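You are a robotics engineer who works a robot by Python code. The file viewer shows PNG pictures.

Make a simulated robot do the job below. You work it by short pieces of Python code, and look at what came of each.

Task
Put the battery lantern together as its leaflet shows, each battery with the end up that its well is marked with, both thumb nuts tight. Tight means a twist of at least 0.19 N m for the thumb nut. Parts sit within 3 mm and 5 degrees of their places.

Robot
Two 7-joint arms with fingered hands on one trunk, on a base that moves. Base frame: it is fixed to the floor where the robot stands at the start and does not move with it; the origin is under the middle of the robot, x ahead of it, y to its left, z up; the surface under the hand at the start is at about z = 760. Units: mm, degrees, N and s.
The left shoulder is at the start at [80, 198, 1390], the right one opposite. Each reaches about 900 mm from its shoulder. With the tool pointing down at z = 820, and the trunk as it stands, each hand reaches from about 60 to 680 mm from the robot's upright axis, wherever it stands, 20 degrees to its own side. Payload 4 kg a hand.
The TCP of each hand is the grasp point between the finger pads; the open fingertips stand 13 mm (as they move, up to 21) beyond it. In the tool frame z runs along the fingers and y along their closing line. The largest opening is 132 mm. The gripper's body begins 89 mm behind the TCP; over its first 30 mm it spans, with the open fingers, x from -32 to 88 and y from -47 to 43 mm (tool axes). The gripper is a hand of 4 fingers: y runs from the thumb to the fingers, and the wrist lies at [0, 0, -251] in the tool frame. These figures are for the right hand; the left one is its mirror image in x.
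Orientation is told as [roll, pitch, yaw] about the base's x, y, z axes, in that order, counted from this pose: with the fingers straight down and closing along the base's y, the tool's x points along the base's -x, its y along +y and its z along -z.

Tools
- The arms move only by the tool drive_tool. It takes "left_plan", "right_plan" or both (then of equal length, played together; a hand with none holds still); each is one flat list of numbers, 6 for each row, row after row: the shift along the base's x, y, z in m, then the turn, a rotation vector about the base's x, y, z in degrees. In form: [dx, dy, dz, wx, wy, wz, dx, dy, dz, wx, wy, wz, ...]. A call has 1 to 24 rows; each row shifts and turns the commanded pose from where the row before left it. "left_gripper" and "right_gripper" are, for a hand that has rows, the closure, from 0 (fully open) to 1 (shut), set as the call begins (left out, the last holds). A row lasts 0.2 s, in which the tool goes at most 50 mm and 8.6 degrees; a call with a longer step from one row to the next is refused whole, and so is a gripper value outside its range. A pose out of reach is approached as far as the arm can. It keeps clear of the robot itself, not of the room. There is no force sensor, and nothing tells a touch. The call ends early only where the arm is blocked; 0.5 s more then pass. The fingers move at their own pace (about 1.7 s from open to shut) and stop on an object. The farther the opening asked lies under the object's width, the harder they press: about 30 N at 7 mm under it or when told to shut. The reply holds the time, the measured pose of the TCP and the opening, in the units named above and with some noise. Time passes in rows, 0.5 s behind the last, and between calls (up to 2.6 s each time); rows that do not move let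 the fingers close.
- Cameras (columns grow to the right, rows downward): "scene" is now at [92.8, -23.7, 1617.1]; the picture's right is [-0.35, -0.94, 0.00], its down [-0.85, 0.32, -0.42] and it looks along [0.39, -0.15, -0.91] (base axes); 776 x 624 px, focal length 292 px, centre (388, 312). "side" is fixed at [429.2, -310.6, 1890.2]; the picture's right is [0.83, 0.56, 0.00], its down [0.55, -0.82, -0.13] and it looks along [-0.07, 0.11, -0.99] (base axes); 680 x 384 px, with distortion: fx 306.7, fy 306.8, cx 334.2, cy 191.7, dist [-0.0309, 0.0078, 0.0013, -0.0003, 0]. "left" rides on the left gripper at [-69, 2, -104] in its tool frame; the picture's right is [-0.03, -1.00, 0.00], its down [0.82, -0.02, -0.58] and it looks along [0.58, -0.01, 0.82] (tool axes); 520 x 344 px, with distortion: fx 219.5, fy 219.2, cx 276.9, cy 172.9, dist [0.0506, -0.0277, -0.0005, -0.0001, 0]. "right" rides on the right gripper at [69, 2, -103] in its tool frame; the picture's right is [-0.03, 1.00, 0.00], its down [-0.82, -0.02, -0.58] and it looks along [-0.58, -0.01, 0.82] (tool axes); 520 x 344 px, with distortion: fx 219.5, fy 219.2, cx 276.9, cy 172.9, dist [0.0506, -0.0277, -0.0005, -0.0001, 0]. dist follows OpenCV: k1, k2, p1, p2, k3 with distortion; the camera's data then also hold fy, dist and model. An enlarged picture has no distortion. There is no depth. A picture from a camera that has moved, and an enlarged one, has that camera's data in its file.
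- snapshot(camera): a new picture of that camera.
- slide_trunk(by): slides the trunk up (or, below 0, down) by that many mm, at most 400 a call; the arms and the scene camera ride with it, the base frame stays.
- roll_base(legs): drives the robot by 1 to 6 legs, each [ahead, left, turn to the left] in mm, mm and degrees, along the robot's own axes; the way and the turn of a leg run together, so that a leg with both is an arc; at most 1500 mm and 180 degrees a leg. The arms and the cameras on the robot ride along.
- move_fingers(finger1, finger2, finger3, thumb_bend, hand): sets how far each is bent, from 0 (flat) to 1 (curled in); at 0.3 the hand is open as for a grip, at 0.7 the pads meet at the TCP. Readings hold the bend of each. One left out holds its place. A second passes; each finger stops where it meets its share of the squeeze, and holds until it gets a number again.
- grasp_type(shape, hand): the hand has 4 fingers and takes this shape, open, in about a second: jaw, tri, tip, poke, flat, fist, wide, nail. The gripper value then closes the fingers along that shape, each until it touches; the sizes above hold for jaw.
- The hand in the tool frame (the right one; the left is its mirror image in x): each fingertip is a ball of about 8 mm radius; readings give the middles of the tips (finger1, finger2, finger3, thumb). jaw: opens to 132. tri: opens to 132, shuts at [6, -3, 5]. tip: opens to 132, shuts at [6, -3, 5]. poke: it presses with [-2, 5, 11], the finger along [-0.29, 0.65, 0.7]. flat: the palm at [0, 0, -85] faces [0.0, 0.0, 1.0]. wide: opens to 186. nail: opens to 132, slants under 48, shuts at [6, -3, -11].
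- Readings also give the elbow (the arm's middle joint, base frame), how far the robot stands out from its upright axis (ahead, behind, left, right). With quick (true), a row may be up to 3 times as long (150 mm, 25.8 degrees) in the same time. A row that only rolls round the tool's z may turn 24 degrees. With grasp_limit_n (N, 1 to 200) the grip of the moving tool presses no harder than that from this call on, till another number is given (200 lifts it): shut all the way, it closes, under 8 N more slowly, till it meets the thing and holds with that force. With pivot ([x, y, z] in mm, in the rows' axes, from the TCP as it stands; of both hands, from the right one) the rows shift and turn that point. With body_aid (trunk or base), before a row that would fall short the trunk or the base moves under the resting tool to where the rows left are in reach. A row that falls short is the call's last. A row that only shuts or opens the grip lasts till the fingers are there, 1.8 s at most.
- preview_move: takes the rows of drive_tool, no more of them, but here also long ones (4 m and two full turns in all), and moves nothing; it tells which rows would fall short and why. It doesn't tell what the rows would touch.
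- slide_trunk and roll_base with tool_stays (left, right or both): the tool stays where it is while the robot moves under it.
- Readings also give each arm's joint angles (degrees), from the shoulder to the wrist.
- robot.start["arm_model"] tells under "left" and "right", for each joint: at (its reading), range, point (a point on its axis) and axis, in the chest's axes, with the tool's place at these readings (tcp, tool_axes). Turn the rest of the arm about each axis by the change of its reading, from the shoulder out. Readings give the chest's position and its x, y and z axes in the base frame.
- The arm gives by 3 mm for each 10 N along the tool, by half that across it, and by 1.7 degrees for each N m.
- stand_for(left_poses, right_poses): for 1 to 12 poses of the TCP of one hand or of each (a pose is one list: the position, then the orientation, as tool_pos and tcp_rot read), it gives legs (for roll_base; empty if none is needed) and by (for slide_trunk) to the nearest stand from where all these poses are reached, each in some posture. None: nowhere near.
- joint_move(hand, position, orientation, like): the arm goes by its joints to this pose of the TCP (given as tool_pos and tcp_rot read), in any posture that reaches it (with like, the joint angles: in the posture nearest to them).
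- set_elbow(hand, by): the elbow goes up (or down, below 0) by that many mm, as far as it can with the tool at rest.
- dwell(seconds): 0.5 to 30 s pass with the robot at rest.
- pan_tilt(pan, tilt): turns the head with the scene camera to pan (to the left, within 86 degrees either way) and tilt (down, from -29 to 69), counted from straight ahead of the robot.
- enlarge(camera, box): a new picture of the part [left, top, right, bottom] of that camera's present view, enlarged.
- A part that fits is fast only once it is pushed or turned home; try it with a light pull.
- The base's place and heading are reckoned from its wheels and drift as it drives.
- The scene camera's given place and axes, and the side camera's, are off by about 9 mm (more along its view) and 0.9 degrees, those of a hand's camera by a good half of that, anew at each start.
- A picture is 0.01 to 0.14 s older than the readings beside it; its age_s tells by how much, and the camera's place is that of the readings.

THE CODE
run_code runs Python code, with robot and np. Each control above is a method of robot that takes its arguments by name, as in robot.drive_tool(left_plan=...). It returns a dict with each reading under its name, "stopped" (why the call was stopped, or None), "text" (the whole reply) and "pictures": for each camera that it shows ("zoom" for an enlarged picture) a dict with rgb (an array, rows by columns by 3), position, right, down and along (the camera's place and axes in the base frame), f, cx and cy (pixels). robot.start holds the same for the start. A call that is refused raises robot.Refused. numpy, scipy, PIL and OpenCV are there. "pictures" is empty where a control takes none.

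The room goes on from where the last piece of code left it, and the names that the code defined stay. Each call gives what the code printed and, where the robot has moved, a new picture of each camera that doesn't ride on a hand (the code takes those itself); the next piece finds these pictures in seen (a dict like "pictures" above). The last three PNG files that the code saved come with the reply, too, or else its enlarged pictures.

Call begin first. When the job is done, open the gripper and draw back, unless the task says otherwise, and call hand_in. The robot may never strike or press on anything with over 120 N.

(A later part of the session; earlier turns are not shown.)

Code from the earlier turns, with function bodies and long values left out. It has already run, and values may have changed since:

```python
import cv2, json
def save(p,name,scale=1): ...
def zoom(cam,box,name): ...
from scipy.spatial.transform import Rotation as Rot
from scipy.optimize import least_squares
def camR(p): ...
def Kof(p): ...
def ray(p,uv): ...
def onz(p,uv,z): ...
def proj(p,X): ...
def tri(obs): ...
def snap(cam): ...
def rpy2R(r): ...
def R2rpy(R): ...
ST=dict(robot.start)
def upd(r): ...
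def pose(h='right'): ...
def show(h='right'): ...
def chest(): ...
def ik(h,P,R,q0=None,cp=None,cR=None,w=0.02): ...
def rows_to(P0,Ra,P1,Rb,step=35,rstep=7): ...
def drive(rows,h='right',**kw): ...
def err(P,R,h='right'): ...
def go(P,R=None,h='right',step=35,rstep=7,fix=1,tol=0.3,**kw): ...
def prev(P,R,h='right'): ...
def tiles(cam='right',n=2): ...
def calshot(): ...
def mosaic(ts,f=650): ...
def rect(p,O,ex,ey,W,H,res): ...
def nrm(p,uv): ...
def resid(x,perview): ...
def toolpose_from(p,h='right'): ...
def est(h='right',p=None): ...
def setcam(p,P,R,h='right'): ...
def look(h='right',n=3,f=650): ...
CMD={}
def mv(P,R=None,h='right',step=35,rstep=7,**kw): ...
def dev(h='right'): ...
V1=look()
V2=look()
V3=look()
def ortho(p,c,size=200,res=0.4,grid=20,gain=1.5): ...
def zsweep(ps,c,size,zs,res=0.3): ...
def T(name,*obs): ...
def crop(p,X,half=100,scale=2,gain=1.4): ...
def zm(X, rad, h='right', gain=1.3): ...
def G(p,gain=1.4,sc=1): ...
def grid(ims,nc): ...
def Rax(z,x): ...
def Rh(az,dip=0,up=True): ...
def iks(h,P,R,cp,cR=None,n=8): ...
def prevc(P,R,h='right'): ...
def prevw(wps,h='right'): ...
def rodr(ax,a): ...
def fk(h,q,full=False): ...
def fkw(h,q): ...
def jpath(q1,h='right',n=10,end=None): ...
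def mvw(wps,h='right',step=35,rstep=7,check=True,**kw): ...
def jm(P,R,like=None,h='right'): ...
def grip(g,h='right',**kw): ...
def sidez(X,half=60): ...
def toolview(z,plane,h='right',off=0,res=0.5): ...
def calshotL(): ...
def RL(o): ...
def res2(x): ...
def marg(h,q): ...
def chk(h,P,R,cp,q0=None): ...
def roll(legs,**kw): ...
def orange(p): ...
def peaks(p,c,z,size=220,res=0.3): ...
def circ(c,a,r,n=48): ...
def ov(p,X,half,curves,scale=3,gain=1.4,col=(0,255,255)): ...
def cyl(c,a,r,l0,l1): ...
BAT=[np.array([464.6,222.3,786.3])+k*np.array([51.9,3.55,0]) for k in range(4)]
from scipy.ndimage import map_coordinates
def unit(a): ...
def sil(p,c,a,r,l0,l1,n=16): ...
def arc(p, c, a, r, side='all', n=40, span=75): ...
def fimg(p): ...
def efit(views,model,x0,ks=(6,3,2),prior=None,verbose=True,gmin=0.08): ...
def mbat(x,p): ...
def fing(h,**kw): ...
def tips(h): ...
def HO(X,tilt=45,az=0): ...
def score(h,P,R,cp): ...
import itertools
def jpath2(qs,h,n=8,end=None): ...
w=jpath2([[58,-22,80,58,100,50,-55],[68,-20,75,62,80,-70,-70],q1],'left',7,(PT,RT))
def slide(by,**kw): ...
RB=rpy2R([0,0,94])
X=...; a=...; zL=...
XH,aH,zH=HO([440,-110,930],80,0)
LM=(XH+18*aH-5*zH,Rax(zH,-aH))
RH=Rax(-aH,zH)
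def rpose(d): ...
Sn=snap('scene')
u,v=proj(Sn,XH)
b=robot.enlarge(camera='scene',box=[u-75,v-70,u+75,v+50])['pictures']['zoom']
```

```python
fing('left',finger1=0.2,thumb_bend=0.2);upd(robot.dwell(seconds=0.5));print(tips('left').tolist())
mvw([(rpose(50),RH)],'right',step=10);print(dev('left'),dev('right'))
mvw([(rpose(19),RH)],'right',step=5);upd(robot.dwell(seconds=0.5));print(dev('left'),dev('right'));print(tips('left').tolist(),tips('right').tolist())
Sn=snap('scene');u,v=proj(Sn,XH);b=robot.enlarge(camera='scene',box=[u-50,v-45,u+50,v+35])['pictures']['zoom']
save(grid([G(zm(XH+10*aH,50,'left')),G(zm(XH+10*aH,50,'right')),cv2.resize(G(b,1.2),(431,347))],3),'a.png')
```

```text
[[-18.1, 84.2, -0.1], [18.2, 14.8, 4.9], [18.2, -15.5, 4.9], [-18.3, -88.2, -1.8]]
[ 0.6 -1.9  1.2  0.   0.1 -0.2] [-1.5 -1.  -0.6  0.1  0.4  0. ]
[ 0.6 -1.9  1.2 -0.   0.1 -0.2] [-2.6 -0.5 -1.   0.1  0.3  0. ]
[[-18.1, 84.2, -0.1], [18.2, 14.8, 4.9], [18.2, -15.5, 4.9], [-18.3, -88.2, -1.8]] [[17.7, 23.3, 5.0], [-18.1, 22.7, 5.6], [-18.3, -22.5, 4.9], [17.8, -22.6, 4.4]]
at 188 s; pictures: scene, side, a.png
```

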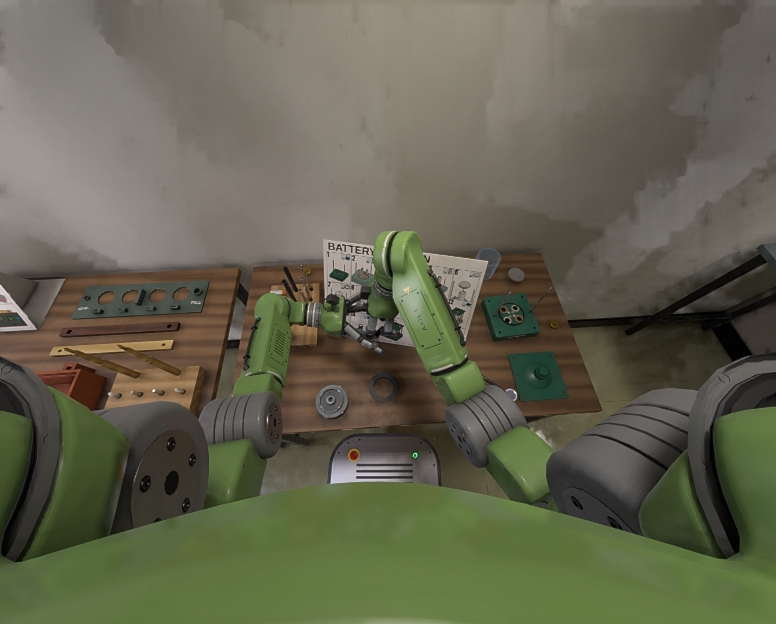

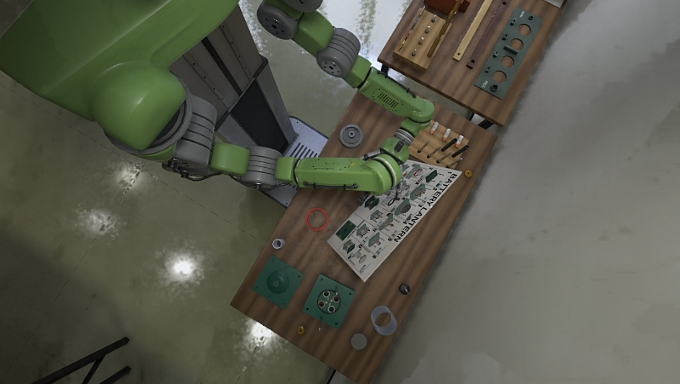

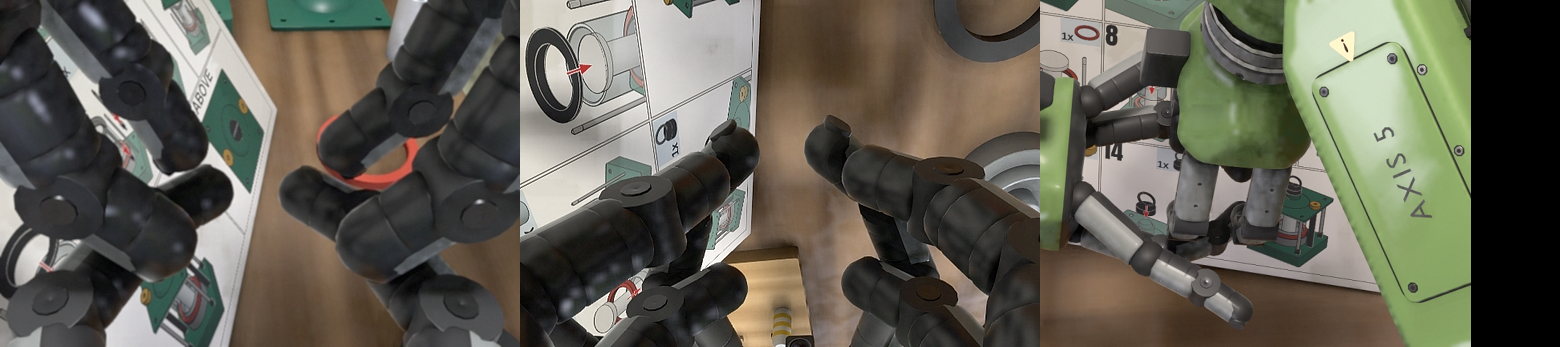

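```python
mvw([(rpose(90),RH)],'right',step=15)
mvw([([440,-380,1020],[0,0,60]),([480,-520,990],[0,0,8])],'right');grip(0.0,'right');upd(robot.dwell(seconds=1.5))
W1=look('right',4,850)
mvw([([520,-560,990],[0,0,60])],'right');upd(robot.dwell(seconds=0.5));W2=look('right',4,850)
mvw([([430,-530,920],[0,-10,8])],'right');upd(robot.dwell(seconds=0.5));W3=look('right',4,850)
print(zsweep([W1,W2,W3],[539,-515],50,np.arange(790,802,0.25),0.2))
save(np.hstack([ortho(p,[539,-515,796],160,0.35) for p in (W1,W2,W3)]),'a.png')
```

```text
(np.float64(798.5), np.float32(0.7631249))
at 203 s; pictures: scene, side, a.png
```

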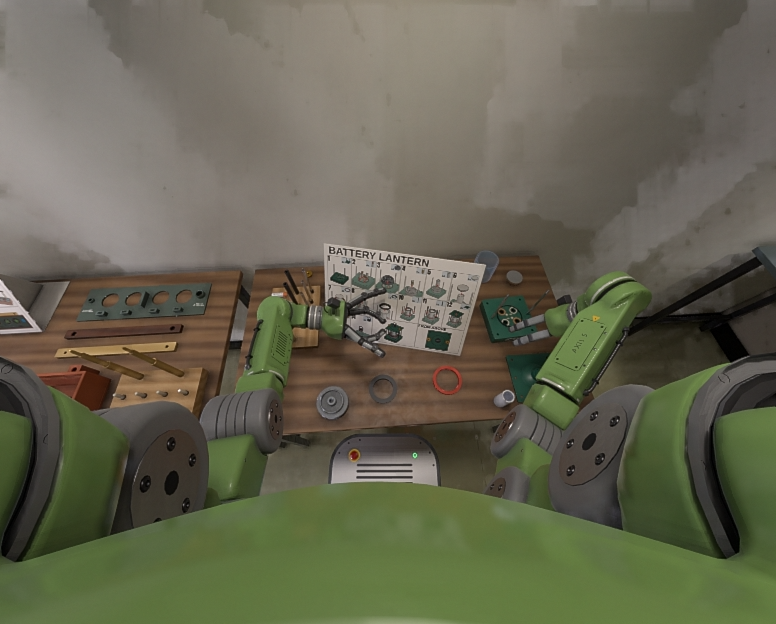

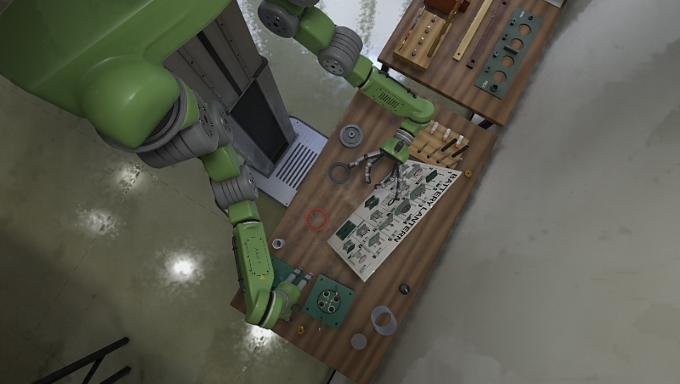

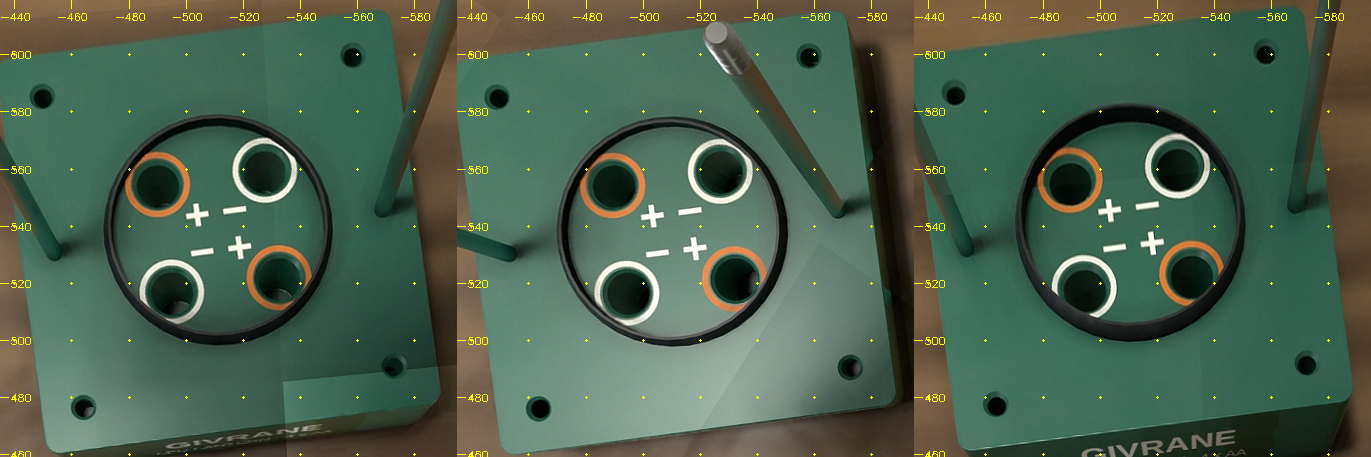

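```python
EZ=np.array([0,0,1.])
def Rz(d): return Rot.from_euler('z',d,degrees=True).as_matrix()
SG=[(1,1),(1,-1),(-1,1),(-1,-1)]
def basecurves(c,yaw,g,p,parts='whr'):
    M=Rz(yaw);o=[]
    for su,sv in SG:
        if 'w' in parts:
            cc=c+M@[su*g[0],sv*g[0],0];d=unit(c-cc);w=np.cross(EZ,d);t=np.radians(np.linspace(-110,110,14))[:,None]
            o.append(cc+g[1]*(np.cos(t)*d+np.sin(t)*w));o.append(cc+g[2]*(np.cos(t)*d+np.sin(t)*w))
        if 'h' in parts: o.append(circ(c+M@[su*g[3],sv*g[3],0],EZ,g[4],16))
    if 'r' in parts:
        for sv in(1,-1): o+=sil(p,c+M@[0,sv*g[5],0],EZ,g[6],5,60,6)
    return o
views=[W1,W2,W3,V1,V2,V3]
for i,p in enumerate(views):p['i']=i
g0=[18.75,11.3,9.2,54.5,4.3,57.2,2.5]
init=[]
for p,c0 in zip(views,[[538.2,-511,796],[537.6,-510.8,796],[539.8,-511.5,796],[538.8,-515.3,796],[539.2,-514.6,796],[538.8,-515.6,796]]):
    x=efit([p],lambda x,p:basecurves(x[:3],x[3],g0,p,'wh'),c0+[7.6],ks=(3,2),prior=[9,9,1,9]);init.append(x)
init=np.array(init)
def mj(x,p):
    i=p['i'];return basecurves(x[9+3*i:12+3*i],x[7+i//3],x[:7],p)
x=efit(views,mj,np.r_[g0,7.6,7.6,init[:,:3].ravel()],ks=(2,1.5),prior=[9,9,9,0.001,9,9,9,9,9]+[99]*18,verbose=False)
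print(np.array2string(x[:9],precision=2));C=x[9:].reshape(6,3);print(np.array2string(C,precision=2))
cams=np.array([p['position'] for p in views])
def fs(y):
    Cs=cams+(C-cams)*y[0];return np.r_[(Cs[:3]-y[1:4]).ravel(),(Cs[3:]-[y[4],y[5],y[3]]).ravel()]
s=least_squares(fs,np.r_[1,C[0],C[3][:2]]);print(s.x.round(4).tolist(),s.fun.std().round(2))
GB=x[:7]*s.x[0];BC=s.x[1:4];BY=x[7];print(np.array2string(GB,precision=2))
save(np.hstack([ov(p,BC,230,mj(x,p),1.4) for p in (W2,W3)]),'a.png')
```

```text
fit [ 537.23 -511.35  798.48    7.63] med 0.17 ok 0.96
fit [ 537.24 -511.68  799.11    7.57] med 0.25 ok 0.98
fit [ 538.03 -510.97  797.92    7.53] med 0.25 ok 0.99
fit [ 538.23 -515.23  797.98    7.67] med 0.17 ok 0.94
fit [ 538.59 -515.43  798.28    7.52] med 0.28 ok 0.94
fit [ 537.92 -515.19  797.57    7.53] med 0.2 ok 0.91
[18.83 11.28  9.   54.5   4.27 57.46  2.8   7.57  7.63]
[[ 537.28 -511.38  798.37]
 [ 537.22 -511.74  799.21]
 [ 537.82 -510.97  798.16]
 [ 538.24 -515.24  797.97]
 [ 538.2  -515.71  799.04]
 [ 537.76 -515.15  797.72]]
[1.0033, 537.8611, -511.2095, 797.5127, 538.6192, -515.2502] 0.35
[18.89 11.32  9.03 54.68  4.29 57.65  2.81]
at 203 s; pictures: a.png
```

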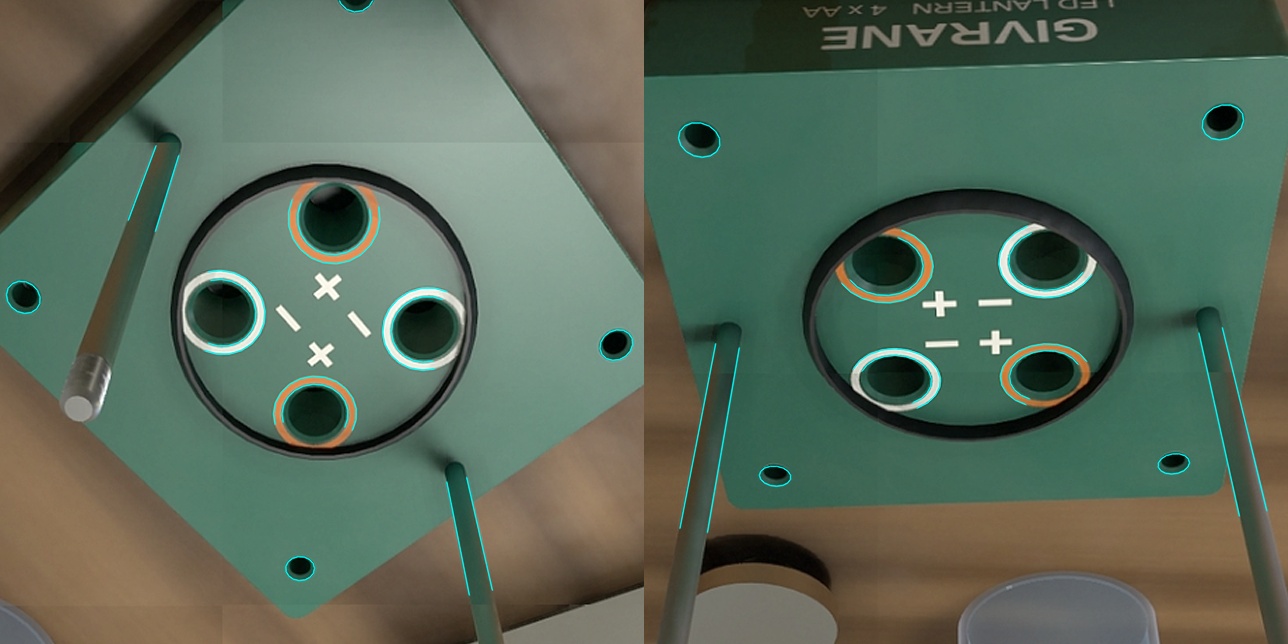

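```python
mvw([([430,-420,1020],[0,0,60])],'right');grip(0.77,'right')
mvw([([450,130,970],rpy2R([0,0,270])),([450,260,980],rpy2R([0,0,180])),([467,260,940],RB)],'left');show('left')
grip(0.77,'left');upd(robot.dwell(seconds=1.5));print(tips('left').tolist())
abx=np.array([np.sin(np.radians(4)),-np.cos(np.radians(4)),0])
def batpick_pose(c,off,dz):
    # far pair pinches at c+off*abx, ball centres dz above the axis
    return c+(off-18)*abx+np.array([0,0,5+dz])
mvw([(batpick_pose(BAT[0],4,60),RB)],'left',step=15);upd(robot.dwell(seconds=0.5));show('left')
def fitbat(z,c0,ks=(12,6,3,2)):
    return efit([z],lambda x,p:mbat(np.r_[x[:3],x[3],7.04,48.2],p),np.r_[c0,4.0],ks=ks,prior=[20,20,0.3,1])
z=zm(BAT[0],45,'left');x=fitbat(z,BAT[0]+[0,4,0]);print(dev('left'))
save(np.hstack([G(z),ov(z,x[:3],120,mbat(np.r_[x,7.04,48.2],z),347/240+1e-3)]),'a.png')
```

```text
left pos [466.3 259.5 940.8] rot [ 0.2  0.2 93.8] open 157.8 q [  25.9   -6.4   45.4   75.2   63.7 -152.  -138.5] t 215.6
[[-18.9, 23.8, 4.7], [18.2, 23.9, 5.4], [18.0, -23.2, 4.7], [-18.3, -23.2, 4.8]]
left pos [465.1 234.7 851.9] rot [ 0.1  0.3 94.1] open 29.6 q [  22.8   -4.6   30.1   76.7   46.  -128.2 -152.9] t 220.4
fit [468.52 225.47 784.81   3.94] med 0.26 ok 0.79
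[-1.  -1.4  1.9 -0.3  0.1  0. ]
at 220 s; pictures: scene, side, a.png
```

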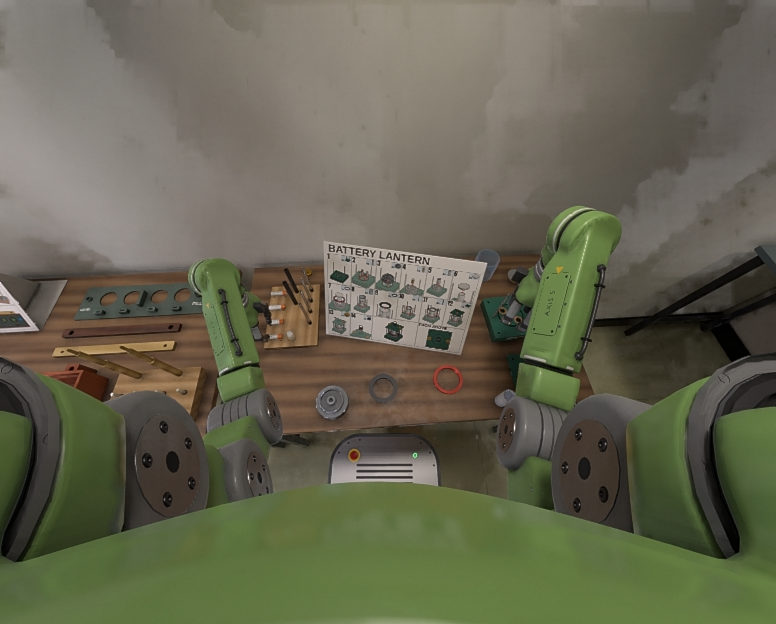

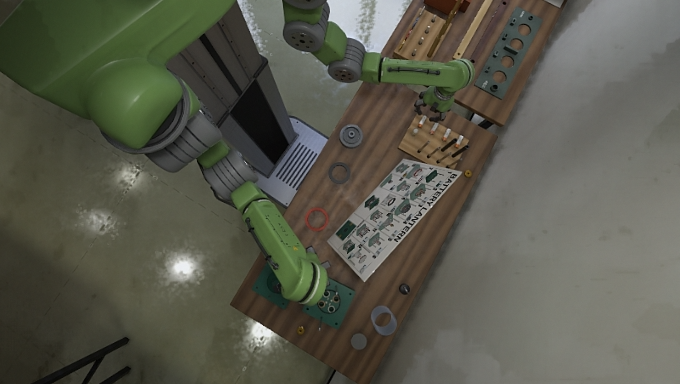

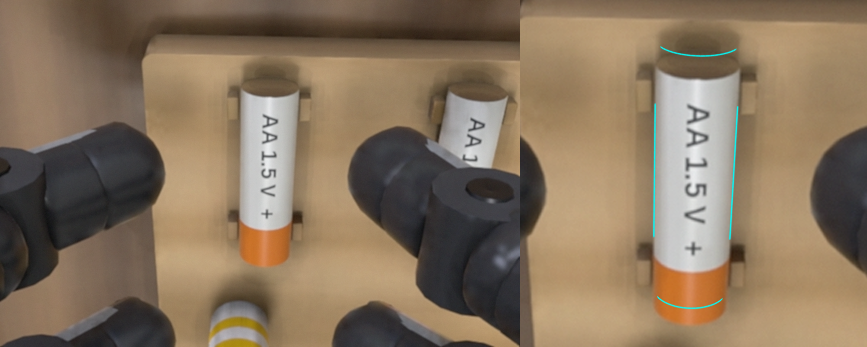

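```python
def escore(p,curves,w=1.0):
    cur=[np.atleast_2d(proj(p,c)) for c in curves];F=fimg(p);sc=[]
    for uv in cur:
        tn=np.gradient(uv,axis=0);nn=np.c_[-tn[:,1],tn[:,0]];nn/=np.linalg.norm(nn,axis=1,keepdims=True)+1e-9
        a=uv+nn*w;b=uv-nn*w
        d=np.stack([map_coordinates(F[...,ch],[a[:,1],a[:,0]],order=1,mode='nearest')-map_coordinates(F[...,ch],[b[:,1],b[:,0]],order=1,mode='nearest') for ch in range(3)],-1)
        sc.append(np.sqrt(np.linalg.norm(d,axis=1)).mean())
    return np.mean(sc)
def coarse(views,model,x0,rng,step,w=2.0):
    # rng: {index: half range}; exhaustive grid
    idx=list(rng);best=None
    for d in itertools.product(*[np.arange(-rng[i],rng[i]+1e-6,step) for i in idx]):
        x=np.array(x0,float);x[idx]+=d;s=sum(escore(p,model(x,p),w) for p in views)
        if best is None or s>best[0]:best=(s,x)
    return best[1]
def fitbat(z,c0):
    m=lambda x,p:mbat(np.r_[x[:3],x[3],7.04,48.2],p)
    x=coarse([z],m,np.r_[c0[:2],784.6,4.0],{0:5,1:6},1.0)
    return efit([z],m,x,ks=(4,2,2),prior=[20,20,0.3,1])
x=fitbat(z,BAT[0]);BAT[0]=x[:3]
def rel(target_world,h,p,R=None,**kw):
    # move so that the TCP, as estimated in picture p, comes to target_world
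    return mv(CMD[h][0]+np.array(target_world)-p['P'],R,h,**kw)
rel(batpick_pose(BAT[0],4,15),'left',z,step=10);upd(robot.dwell(seconds=0.5))
z=zm(BAT[0],40,'left');x=fitbat(z,BAT[0]);print(dev('left'),z['R'].T@(x[:3]-z['P']))
save(np.hstack([G(z),ov(z,x[:3],160,mbat(np.r_[x,7.04,48.2],z),347/320+1e-3)]),'a.png')
```

```text
fit [468.83 221.3  784.17   4.01] med 0.2 ok 1.0
fit [469.32 222.11 783.22   4.11] med 0.2 ok 1.0
[-0.4  0.3  1.2 -0.2  0.1  0.1] [14.7  0.1 20.3]
at 222 s; pictures: scene, side, a.png
```

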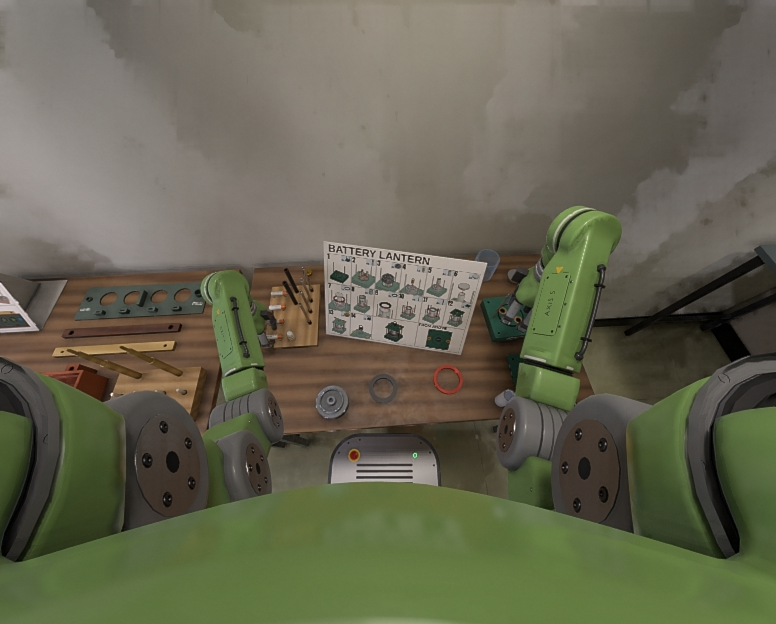

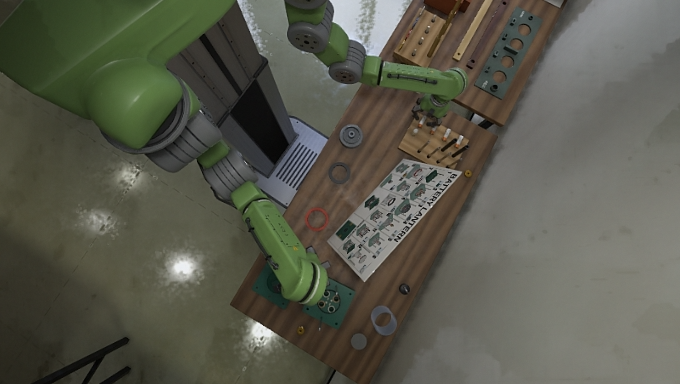

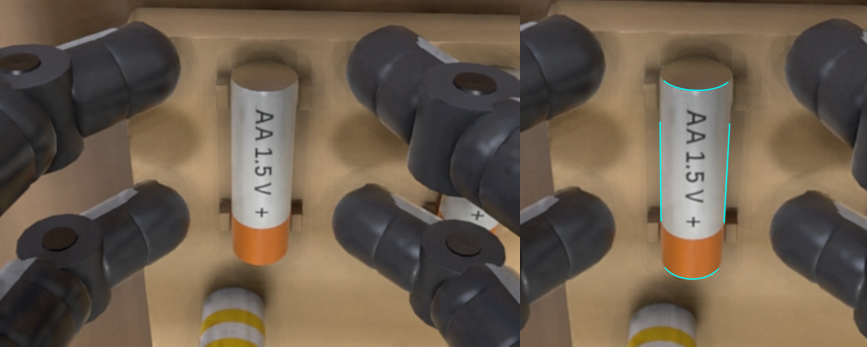

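```python
rel(batpick_pose(x[:3],4,1.6),'left',z,step=5);upd(robot.dwell(seconds=0.5));print(dev('left'),tips('left').tolist())
fing('left',finger2=0.69,finger3=0.69);upd(robot.dwell(seconds=1));print(ST['left_opening'],ST['left_bend'],tips('left').tolist())
z1=zm(BAT[0],40,'left')
mv(CMD['left'][0]+[0,0,25],None,'left',step=5);upd(robot.dwell(seconds=0.5));print(tips('left').tolist())
z2=zm(BAT[0]+[0,0,25],40,'left');save(np.hstack([G(z1),G(z2)]),'a.png')
```

```text
[-0.4  0.2  1.9 -0.3  0.1  0.1] [[-18.1, 23.8, 4.3], [17.7, 22.9, 6.0], [18.0, -23.2, 4.7], [-18.3, -23.2, 4.8]]
31.5 [0.61, 0.67, 0.64, 0.61] [[-18.1, 23.8, 4.3], [18.0, 11.4, 7.4], [17.6, -15.9, 7.1], [-18.4, -23.5, 5.8]]
[[-18.1, 23.8, 4.3], [18.4, 8.7, 6.1], [17.6, -15.9, 7.1], [-18.4, -23.5, 5.8]]
at 228 s; pictures: scene, side, a.png
```

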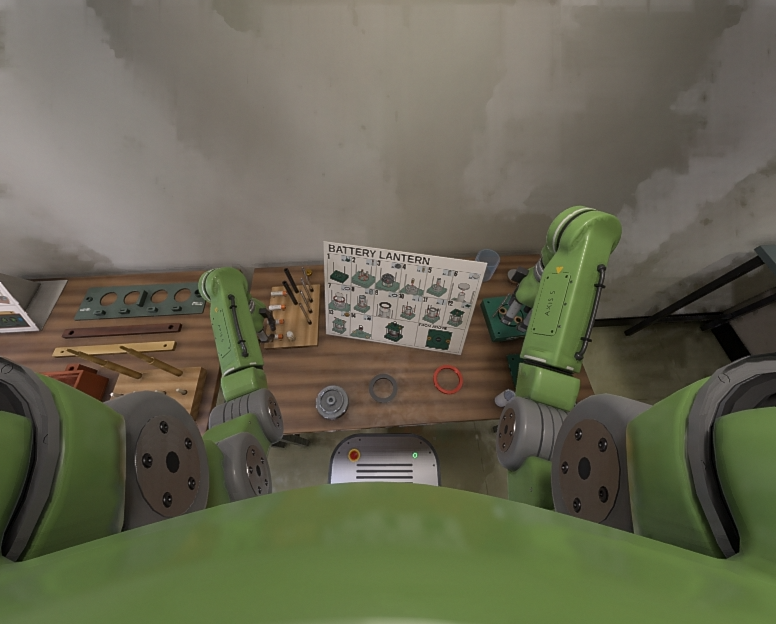

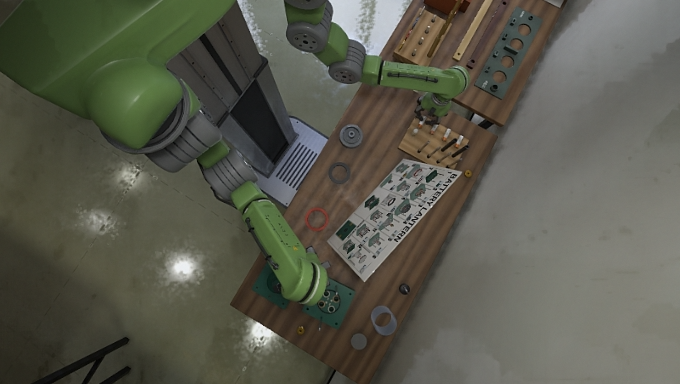

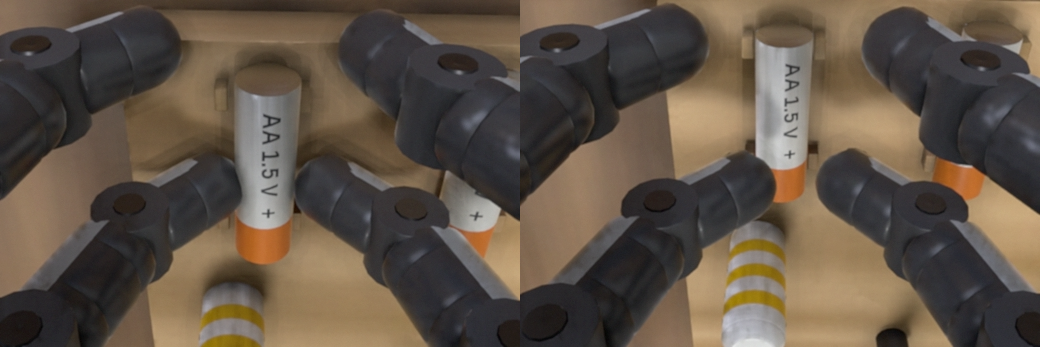

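```python
def ball(p,c,r=8):
    v=np.array(c)-p['position'];return circ(c,v,r,40)
def tipsw(p,t): return [p['P']+p['R']@np.array(a) for a in t]
t1=[[-18.1, 23.8, 4.3], [18.0, 11.4, 7.4], [17.6, -15.9, 7.1], [-18.4, -23.5, 5.8]]
x1=efit([z1],lambda x,p:mbat(np.r_[x[:3],x[3],7.04,48.2],p),np.r_[coarse([z1],lambda x,p:mbat(np.r_[x[:3],x[3],7.04,48.2],p),np.r_[BAT[0][:2],784.2,4],{0:3,1:3},1)],ks=(4,2,2),prior=[20,20,3,3]);print(z1['R'].T@(x1[:3]-z1['P']))
x2=fitbat(z2,BAT[0])
i1=ov(z1,x1[:3],200,[ball(z1,c) for c in tipsw(z1,t1)]+mbat(np.r_[x1,7.04,48.2],z1),1.8)
z3=zm(z2['P']+z2['R']@[18,0,5],22,'left')
i2=ov(z3,z2['P']+z2['R']@[18,0,5],200,[ball(z3,c) for c in tipsw(z3,tips('left'))],1.8)
save(np.hstack([i1,i2]),'a.png')
```

```text
fit [470.1  221.73 782.91   4.12] med 0.23 ok 0.96
[14.2 -1.4  9.1]
fit [469.44 220.16 783.88   3.92] med 0.24 ok 0.96
at 228 s; pictures: a.png
```

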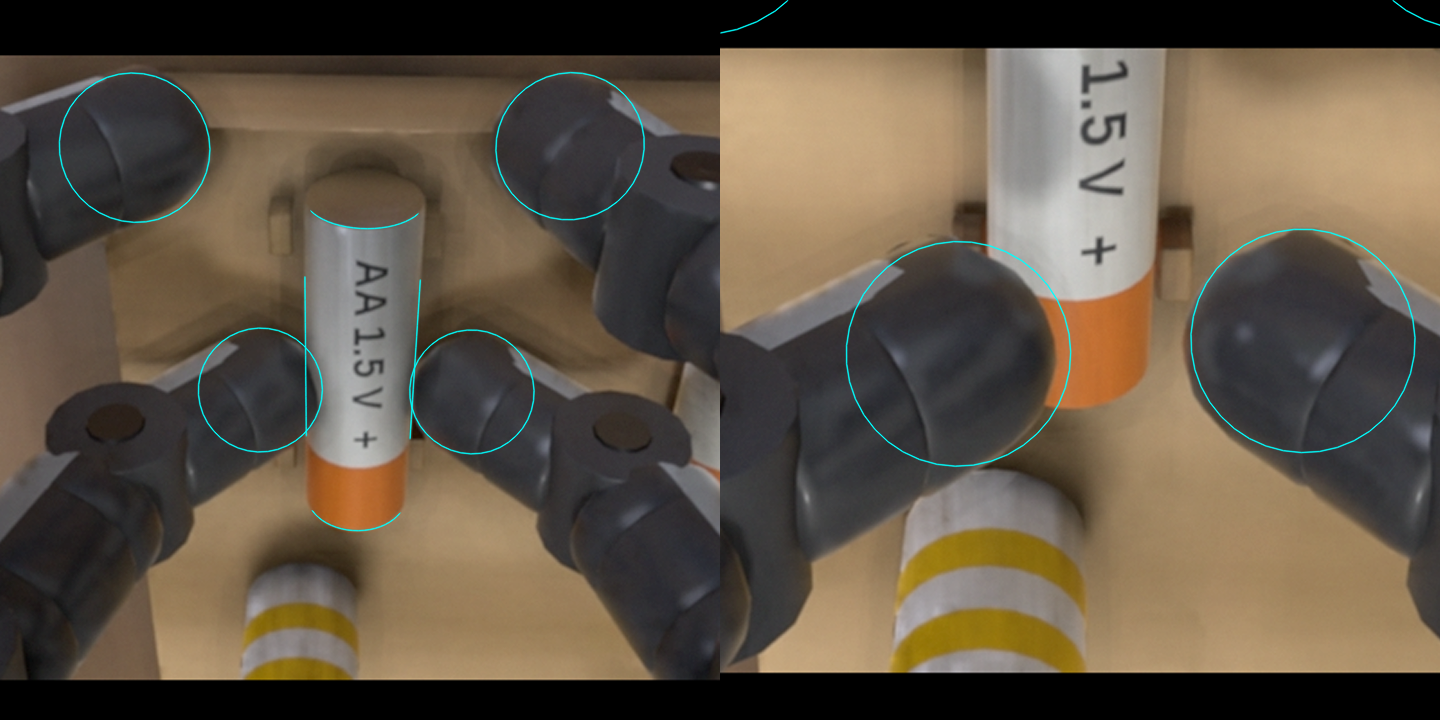

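```python
grip(0.72,'left');upd(robot.dwell(seconds=1));grip(0.82,'left');upd(robot.dwell(seconds=1.5));print(ST['left_opening'],tips('left').tolist())
z=zm(BAT[0],40,'left');x=fitbat(z,BAT[0]);c=x[:3].copy();c[2]=784.5
rel(batpick_pose(c,0,10),'left',z,step=8);upd(robot.dwell(seconds=0.5))
z=zm(BAT[0],40,'left');x=fitbat(z,BAT[0]);c=x[:3].copy();c[2]=784.5;print(z['R'].T@(x[:3]-z['P']))
rel(batpick_pose(c,0,2.0),'left',z,step=4);upd(robot.dwell(seconds=0.5));print(est('left')[0])
grip(1.0,'left',grasp_limit_n=7);upd(robot.dwell(seconds=1.5));print(ST['left_opening'],ST['left_bend'],tips('left').tolist())
z1=zm(BAT[0],40,'left')
mv(CMD['left'][0]+[0,0,12],None,'left',step=4);upd(robot.dwell(seconds=0.5));print(ST['left_opening'],tips('left').tolist())
z2=zm(BAT[0]+[0,0,12],40,'left');save(np.hstack([G(z1),G(z2)]),'a.png')
```

```text
23.6 [[-18.5, 20.4, 5.5], [18.8, 18.4, 4.7], [18.1, -19.0, 4.9], [-17.5, -19.6, 5.7]]
fit [469.52 220.01 783.55   3.92] med 0.21 ok 1.0
fit [470.11 220.28 783.15   3.96] med 0.22 ok 1.0
[17.8 -1.  16.1]
[468.2 238.6 791.2]
0.7 [0.7, 0.68, 0.68, 0.7] [[-18.3, 7.7, 6.0], [17.8, 11.8, 4.4], [18.4, -12.6, 4.5], [-18.1, -4.2, 4.8]]
0.0 [[-18.3, 7.7, 6.0], [17.3, 6.9, 3.2], [18.5, -6.0, 1.3], [-18.1, -4.2, 4.8]]
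at 239 s; pictures: scene, side, a.png
```

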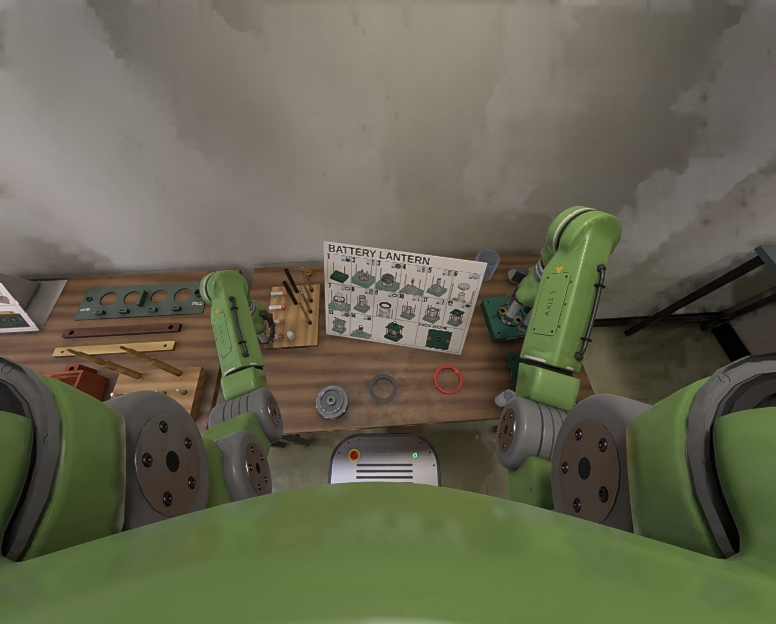

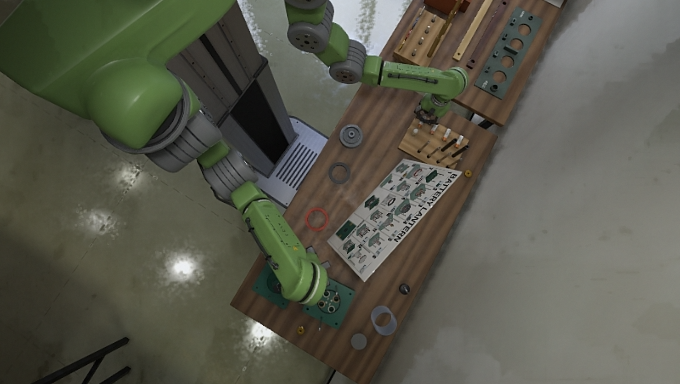

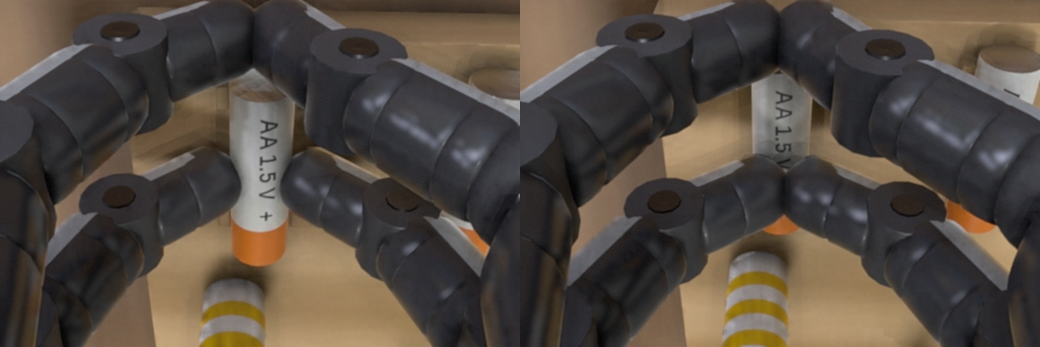

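```python
mv(CMD['left'][0]+[0,0,8],None,'left',step=4)
grip(0.82,'left');upd(robot.dwell(seconds=1.5));print(ST['left_opening'],tips('left').tolist())
z=zm(BAT[0],40,'left');x=fitbat(z,BAT[0]);print(z['R'].T@(x[:3]-z['P']))
rel(batpick_pose(x[:3],0,6),'left',z,step=8);upd(robot.dwell(seconds=0.5))
z=zm(BAT[0],40,'left');x=fitbat(z,BAT[0]);print(z['R'].T@(x[:3]-z['P']))
def fitrel(z,c0):
    x=efit([z],lambda x,p:mbat(np.r_[x[:3],x[3],7.04,48.2],p),np.r_[c0,4],ks=(4,2,2),prior=[20,20,5,3],verbose=False);return x[:3],z['R'].T@(x[:3]-z['P'])
c,t=fitrel(z,x[:3]);print(c,t)
rel(batpick_pose(c,0,1.5),'left',z,step=4);upd(robot.dwell(seconds=0.5))
for i in range(3):
    z=zm(BAT[0],40,'left');c,t=fitrel(z,c);print(CMD['left'][0],z['P'],c,t,tips('left')[:,2])
    if i<2: mv(CMD['left'][0]+[0,0,-1],None,'left');upd(robot.dwell(seconds=0.5))
save(G(z),'a.png')
```

```text
23.5 [[-17.6, 19.0, 4.7], [18.4, 20.1, 5.8], [17.8, -18.8, 4.8], [-17.5, -19.7, 5.6]]
fit [468.24 221.03 783.35   3.94] med 0.21 ok 1.0
[17.7  1.1 28.3]
fit [468.8  221.21 784.12   4.01] med 0.19 ok 1.0
[17.2 -0.  11.8]
[468.8 221.1 784. ] [17.3 -0.1 11.9]
[467.9 239.1 788.3] [466.9 239.1 790.1] [467.8 220.6 782.9] [18.5  0.4  7.3] [4.7 5.8 5.1 5.6]
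[467.9 239.1 787.3] [466.9 239.1 790. ] [467.9 220.7 783. ] [18.4  0.3  7. ] [4.7 5.8 5.1 5.6]
[467.9 239.1 786.3] [467.2 239.1 790.2] [467.7 220.6 783.6] [18.5  0.8  6.7] [4.7 5.8 4.9 5.6]
at 247 s; pictures: scene, side, a.png
```

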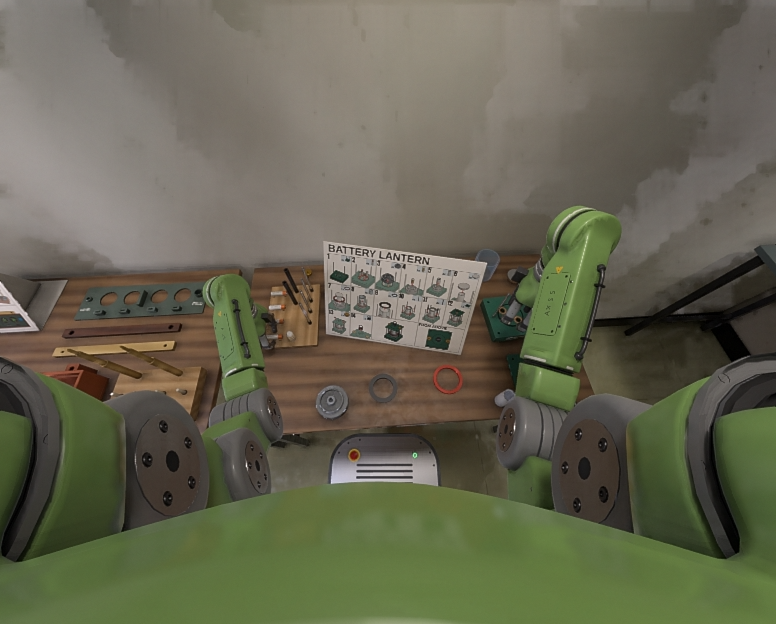

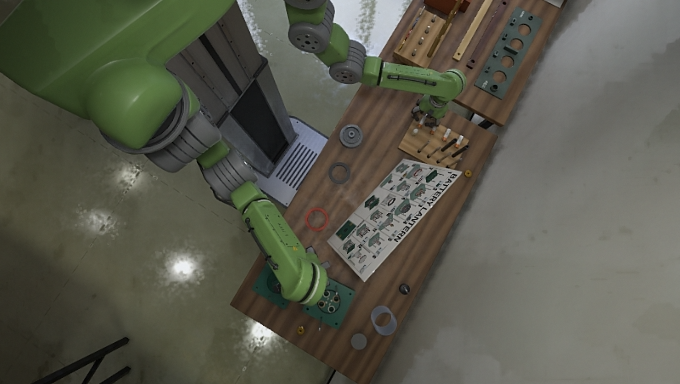

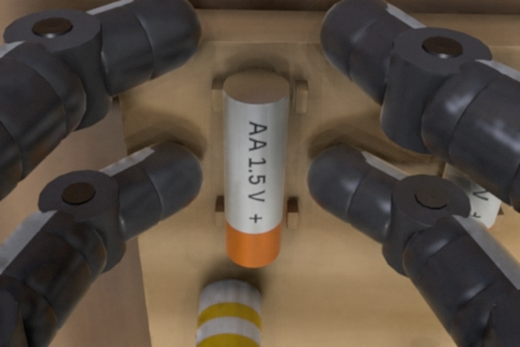

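```python
mv(CMD['left'][0]+[0,0,0.7],None,'left')
grip(1.0,'left',grasp_limit_n=14);upd(robot.dwell(seconds=1.0));print(ST['left_opening'],ST['left_bend'],tips('left').tolist())
z1=zm(BAT[0],40,'left');print(fitrel(z1,c),z1['P'])
mv(CMD['left'][0]+[0,0,5],None,'left',step=2.5);upd(robot.dwell(seconds=0.5));print(ST['left_opening'],tips('left').tolist())
z2=zm(BAT[0]+[0,0,3],40,'left');print(fitrel(z2,c+[0,0,2]),z2['P'])
save(np.hstack([G(z1),G(z2)]),'a.png')
```

```text
4.2 [0.72, 0.68, 0.68, 0.7] [[-17.9, 3.0, 3.8], [18.5, 12.1, 4.3], [18.6, -12.2, 5.1], [-18.1, -6.8, 4.3]]
(array([468.1, 220.2, 783.6]), array([18.8,  0.7,  6.6])) [467.4 239.  790.1]
3.8 [[-17.9, 3.0, 3.8], [18.5, 12.1, 4.3], [18.0, -10.3, 4.3], [-18.5, -6.6, 3.8]]
(array([467.8, 220.1, 786.8]), array([18.7,  0.7,  6.8])) [467.2 238.9 793.5]
at 252 s; pictures: scene, side, a.png
```

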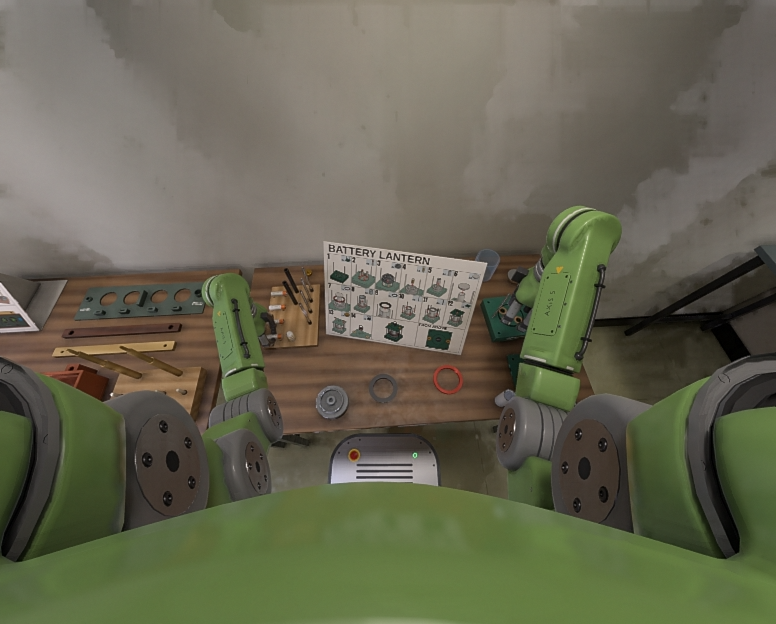

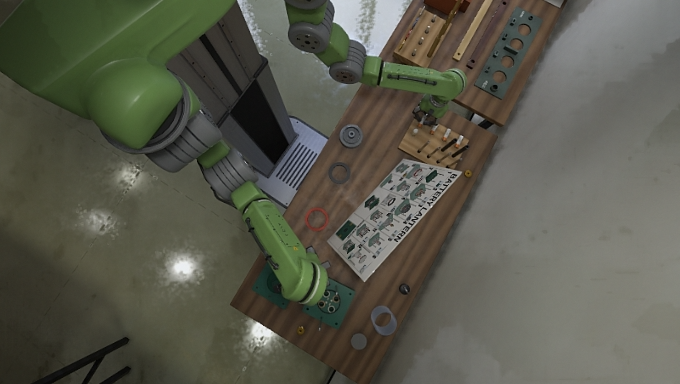

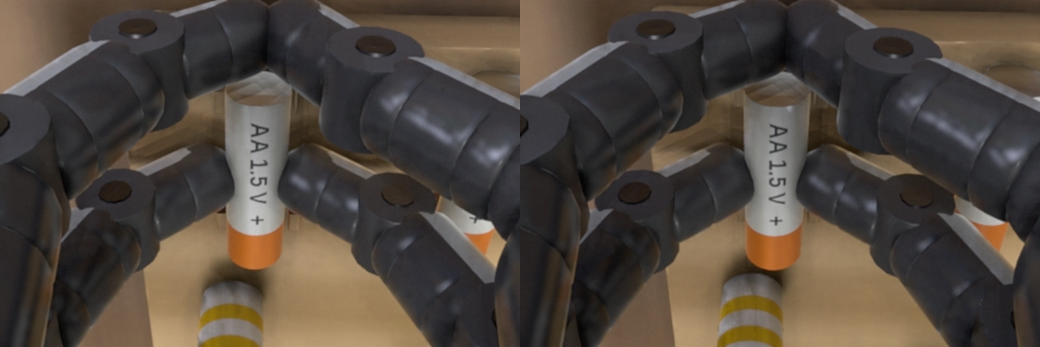

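```python
def batin(h,t0,a0=None,rad=40,ks=(5,3,2),verbose=False,half=13,ends=(-1,1)):
    # battery pose in the tool frame: centre t, axis a (toward plus end)
    P,R=est(h);z=zm(P+R@np.array(t0),rad,h);a0=unit([1,0,0] if a0 is None else a0);e1=unit(np.cross(a0,[0,1,0]));e2=np.cross(a0,e1)
    def ax(x): return unit(a0+np.radians(x[3])*e1+np.radians(x[4])*e2)
    def m(x,p):
        c=p['P']+p['R']@x[:3];a=p['R']@ax(x)
        return sil(p,c,a,7.04,-22,-11,8)+sil(p,c,a,7.04,11,22,8)+[arc(p,c+a*e*24.1,a,7.04,'near',span=60) for e in ends]+[arc(p,c+a*12.2,a,7.04,'near',span=60)]
    x=efit([z],m,np.r_[t0,0,0],ks=ks,prior=[9,9,9,9,9],verbose=verbose)
    return x[:3],ax(x),z,m(x,z)
t=[18.7,0.7,6.8]
for i in range(3):
    if i==0: mv(CMD['left'][0]+[0,0,6],None,'left',step=3)
    upd(robot.dwell(seconds=3));t,a_,z,cv=batin('left',t,verbose=True);print(t,tips('left').tolist())
save(ov(z,z['P']+z['R']@t,170,cv,1.3),'a.png')
```

```text
fit [17.81  0.69  5.75  0.89 -0.1 ] med 0.22 ok 0.99
[17.8  0.7  5.8] [[-17.9, 3.0, 3.8], [18.5, 12.1, 4.3], [18.0, -10.3, 4.3], [-18.5, -6.6, 3.8]]
fit [17.89  0.7   5.81  0.83 -0.09] med 0.23 ok 0.99
[17.9  0.7  5.8] [[-17.9, 3.0, 3.8], [18.5, 12.1, 4.3], [18.0, -10.3, 4.3], [-18.5, -6.6, 3.8]]
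fit [18.01  0.7   5.94  0.75 -0.08] med 0.23 ok 0.99
[18.   0.7  5.9] [[-17.9, 3.0, 3.8], [18.5, 12.1, 4.3], [18.0, -10.3, 4.3], [-18.5, -6.6, 3.8]]
at 261 s; pictures: scene, side, a.png
```

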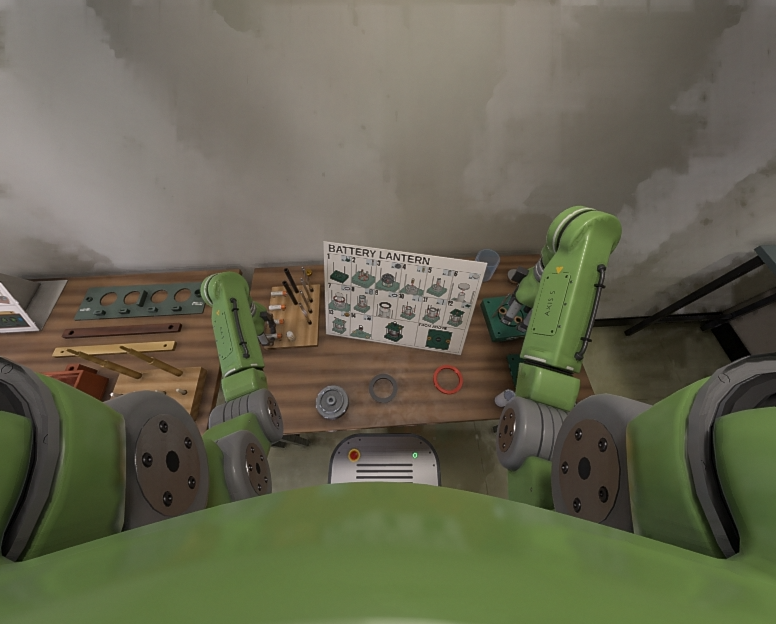

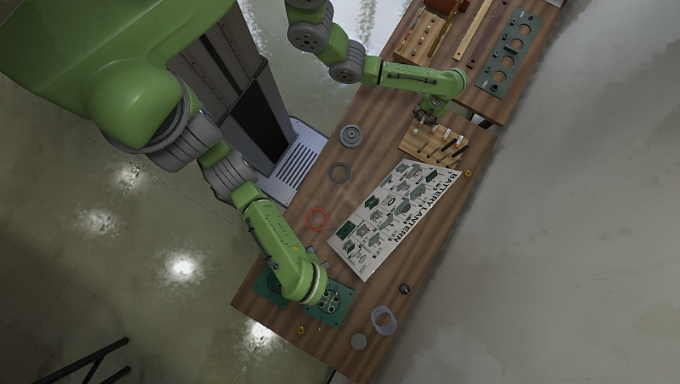

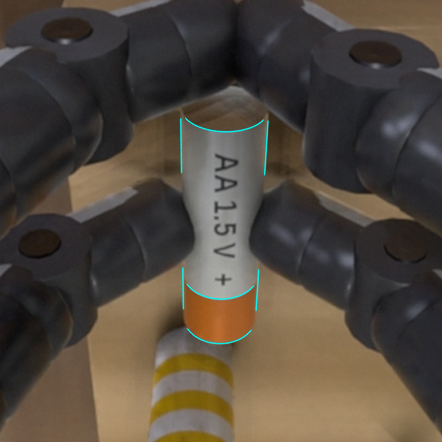

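```python
mv(CMD['left'][0]+[0,0,-5],None,'left',step=3)
fing('left',finger1=0.2,thumb_bend=0.2) if False else None
fing('left',finger1=0.6,thumb_bend=0.6);upd(robot.dwell(seconds=1));print(tips('left').tolist())
t,a_,z,cv=batin('left',t,verbose=True);i1=ov(z,z['P']+z['R']@t,170,cv,1.2)
mv(CMD['left'][0]+[0,0,6],None,'left',step=3);upd(robot.dwell(seconds=3));print(tips('left').tolist())
t,a_,z,cv=batin('left',t,verbose=True);save(np.hstack([i1,ov(z,z['P']+z['R']@t,170,cv,1.2)]),'a.png')
```

```text
[[-18.0, 12.9, 4.5], [18.3, 13.4, 4.8], [18.1, -11.8, 4.9], [-18.1, -24.0, 4.7]]
fit [18.28  0.48  6.45  0.53 -0.01] med 0.22 ok 1.0
[[-18.0, 12.9, 4.5], [18.3, 13.4, 4.8], [18.1, -11.8, 4.9], [-18.1, -24.0, 4.7]]
fit [18.02  0.5   6.27  0.86 -0.05] med 0.21 ok 0.99
at 268 s; pictures: scene, side, a.png
```

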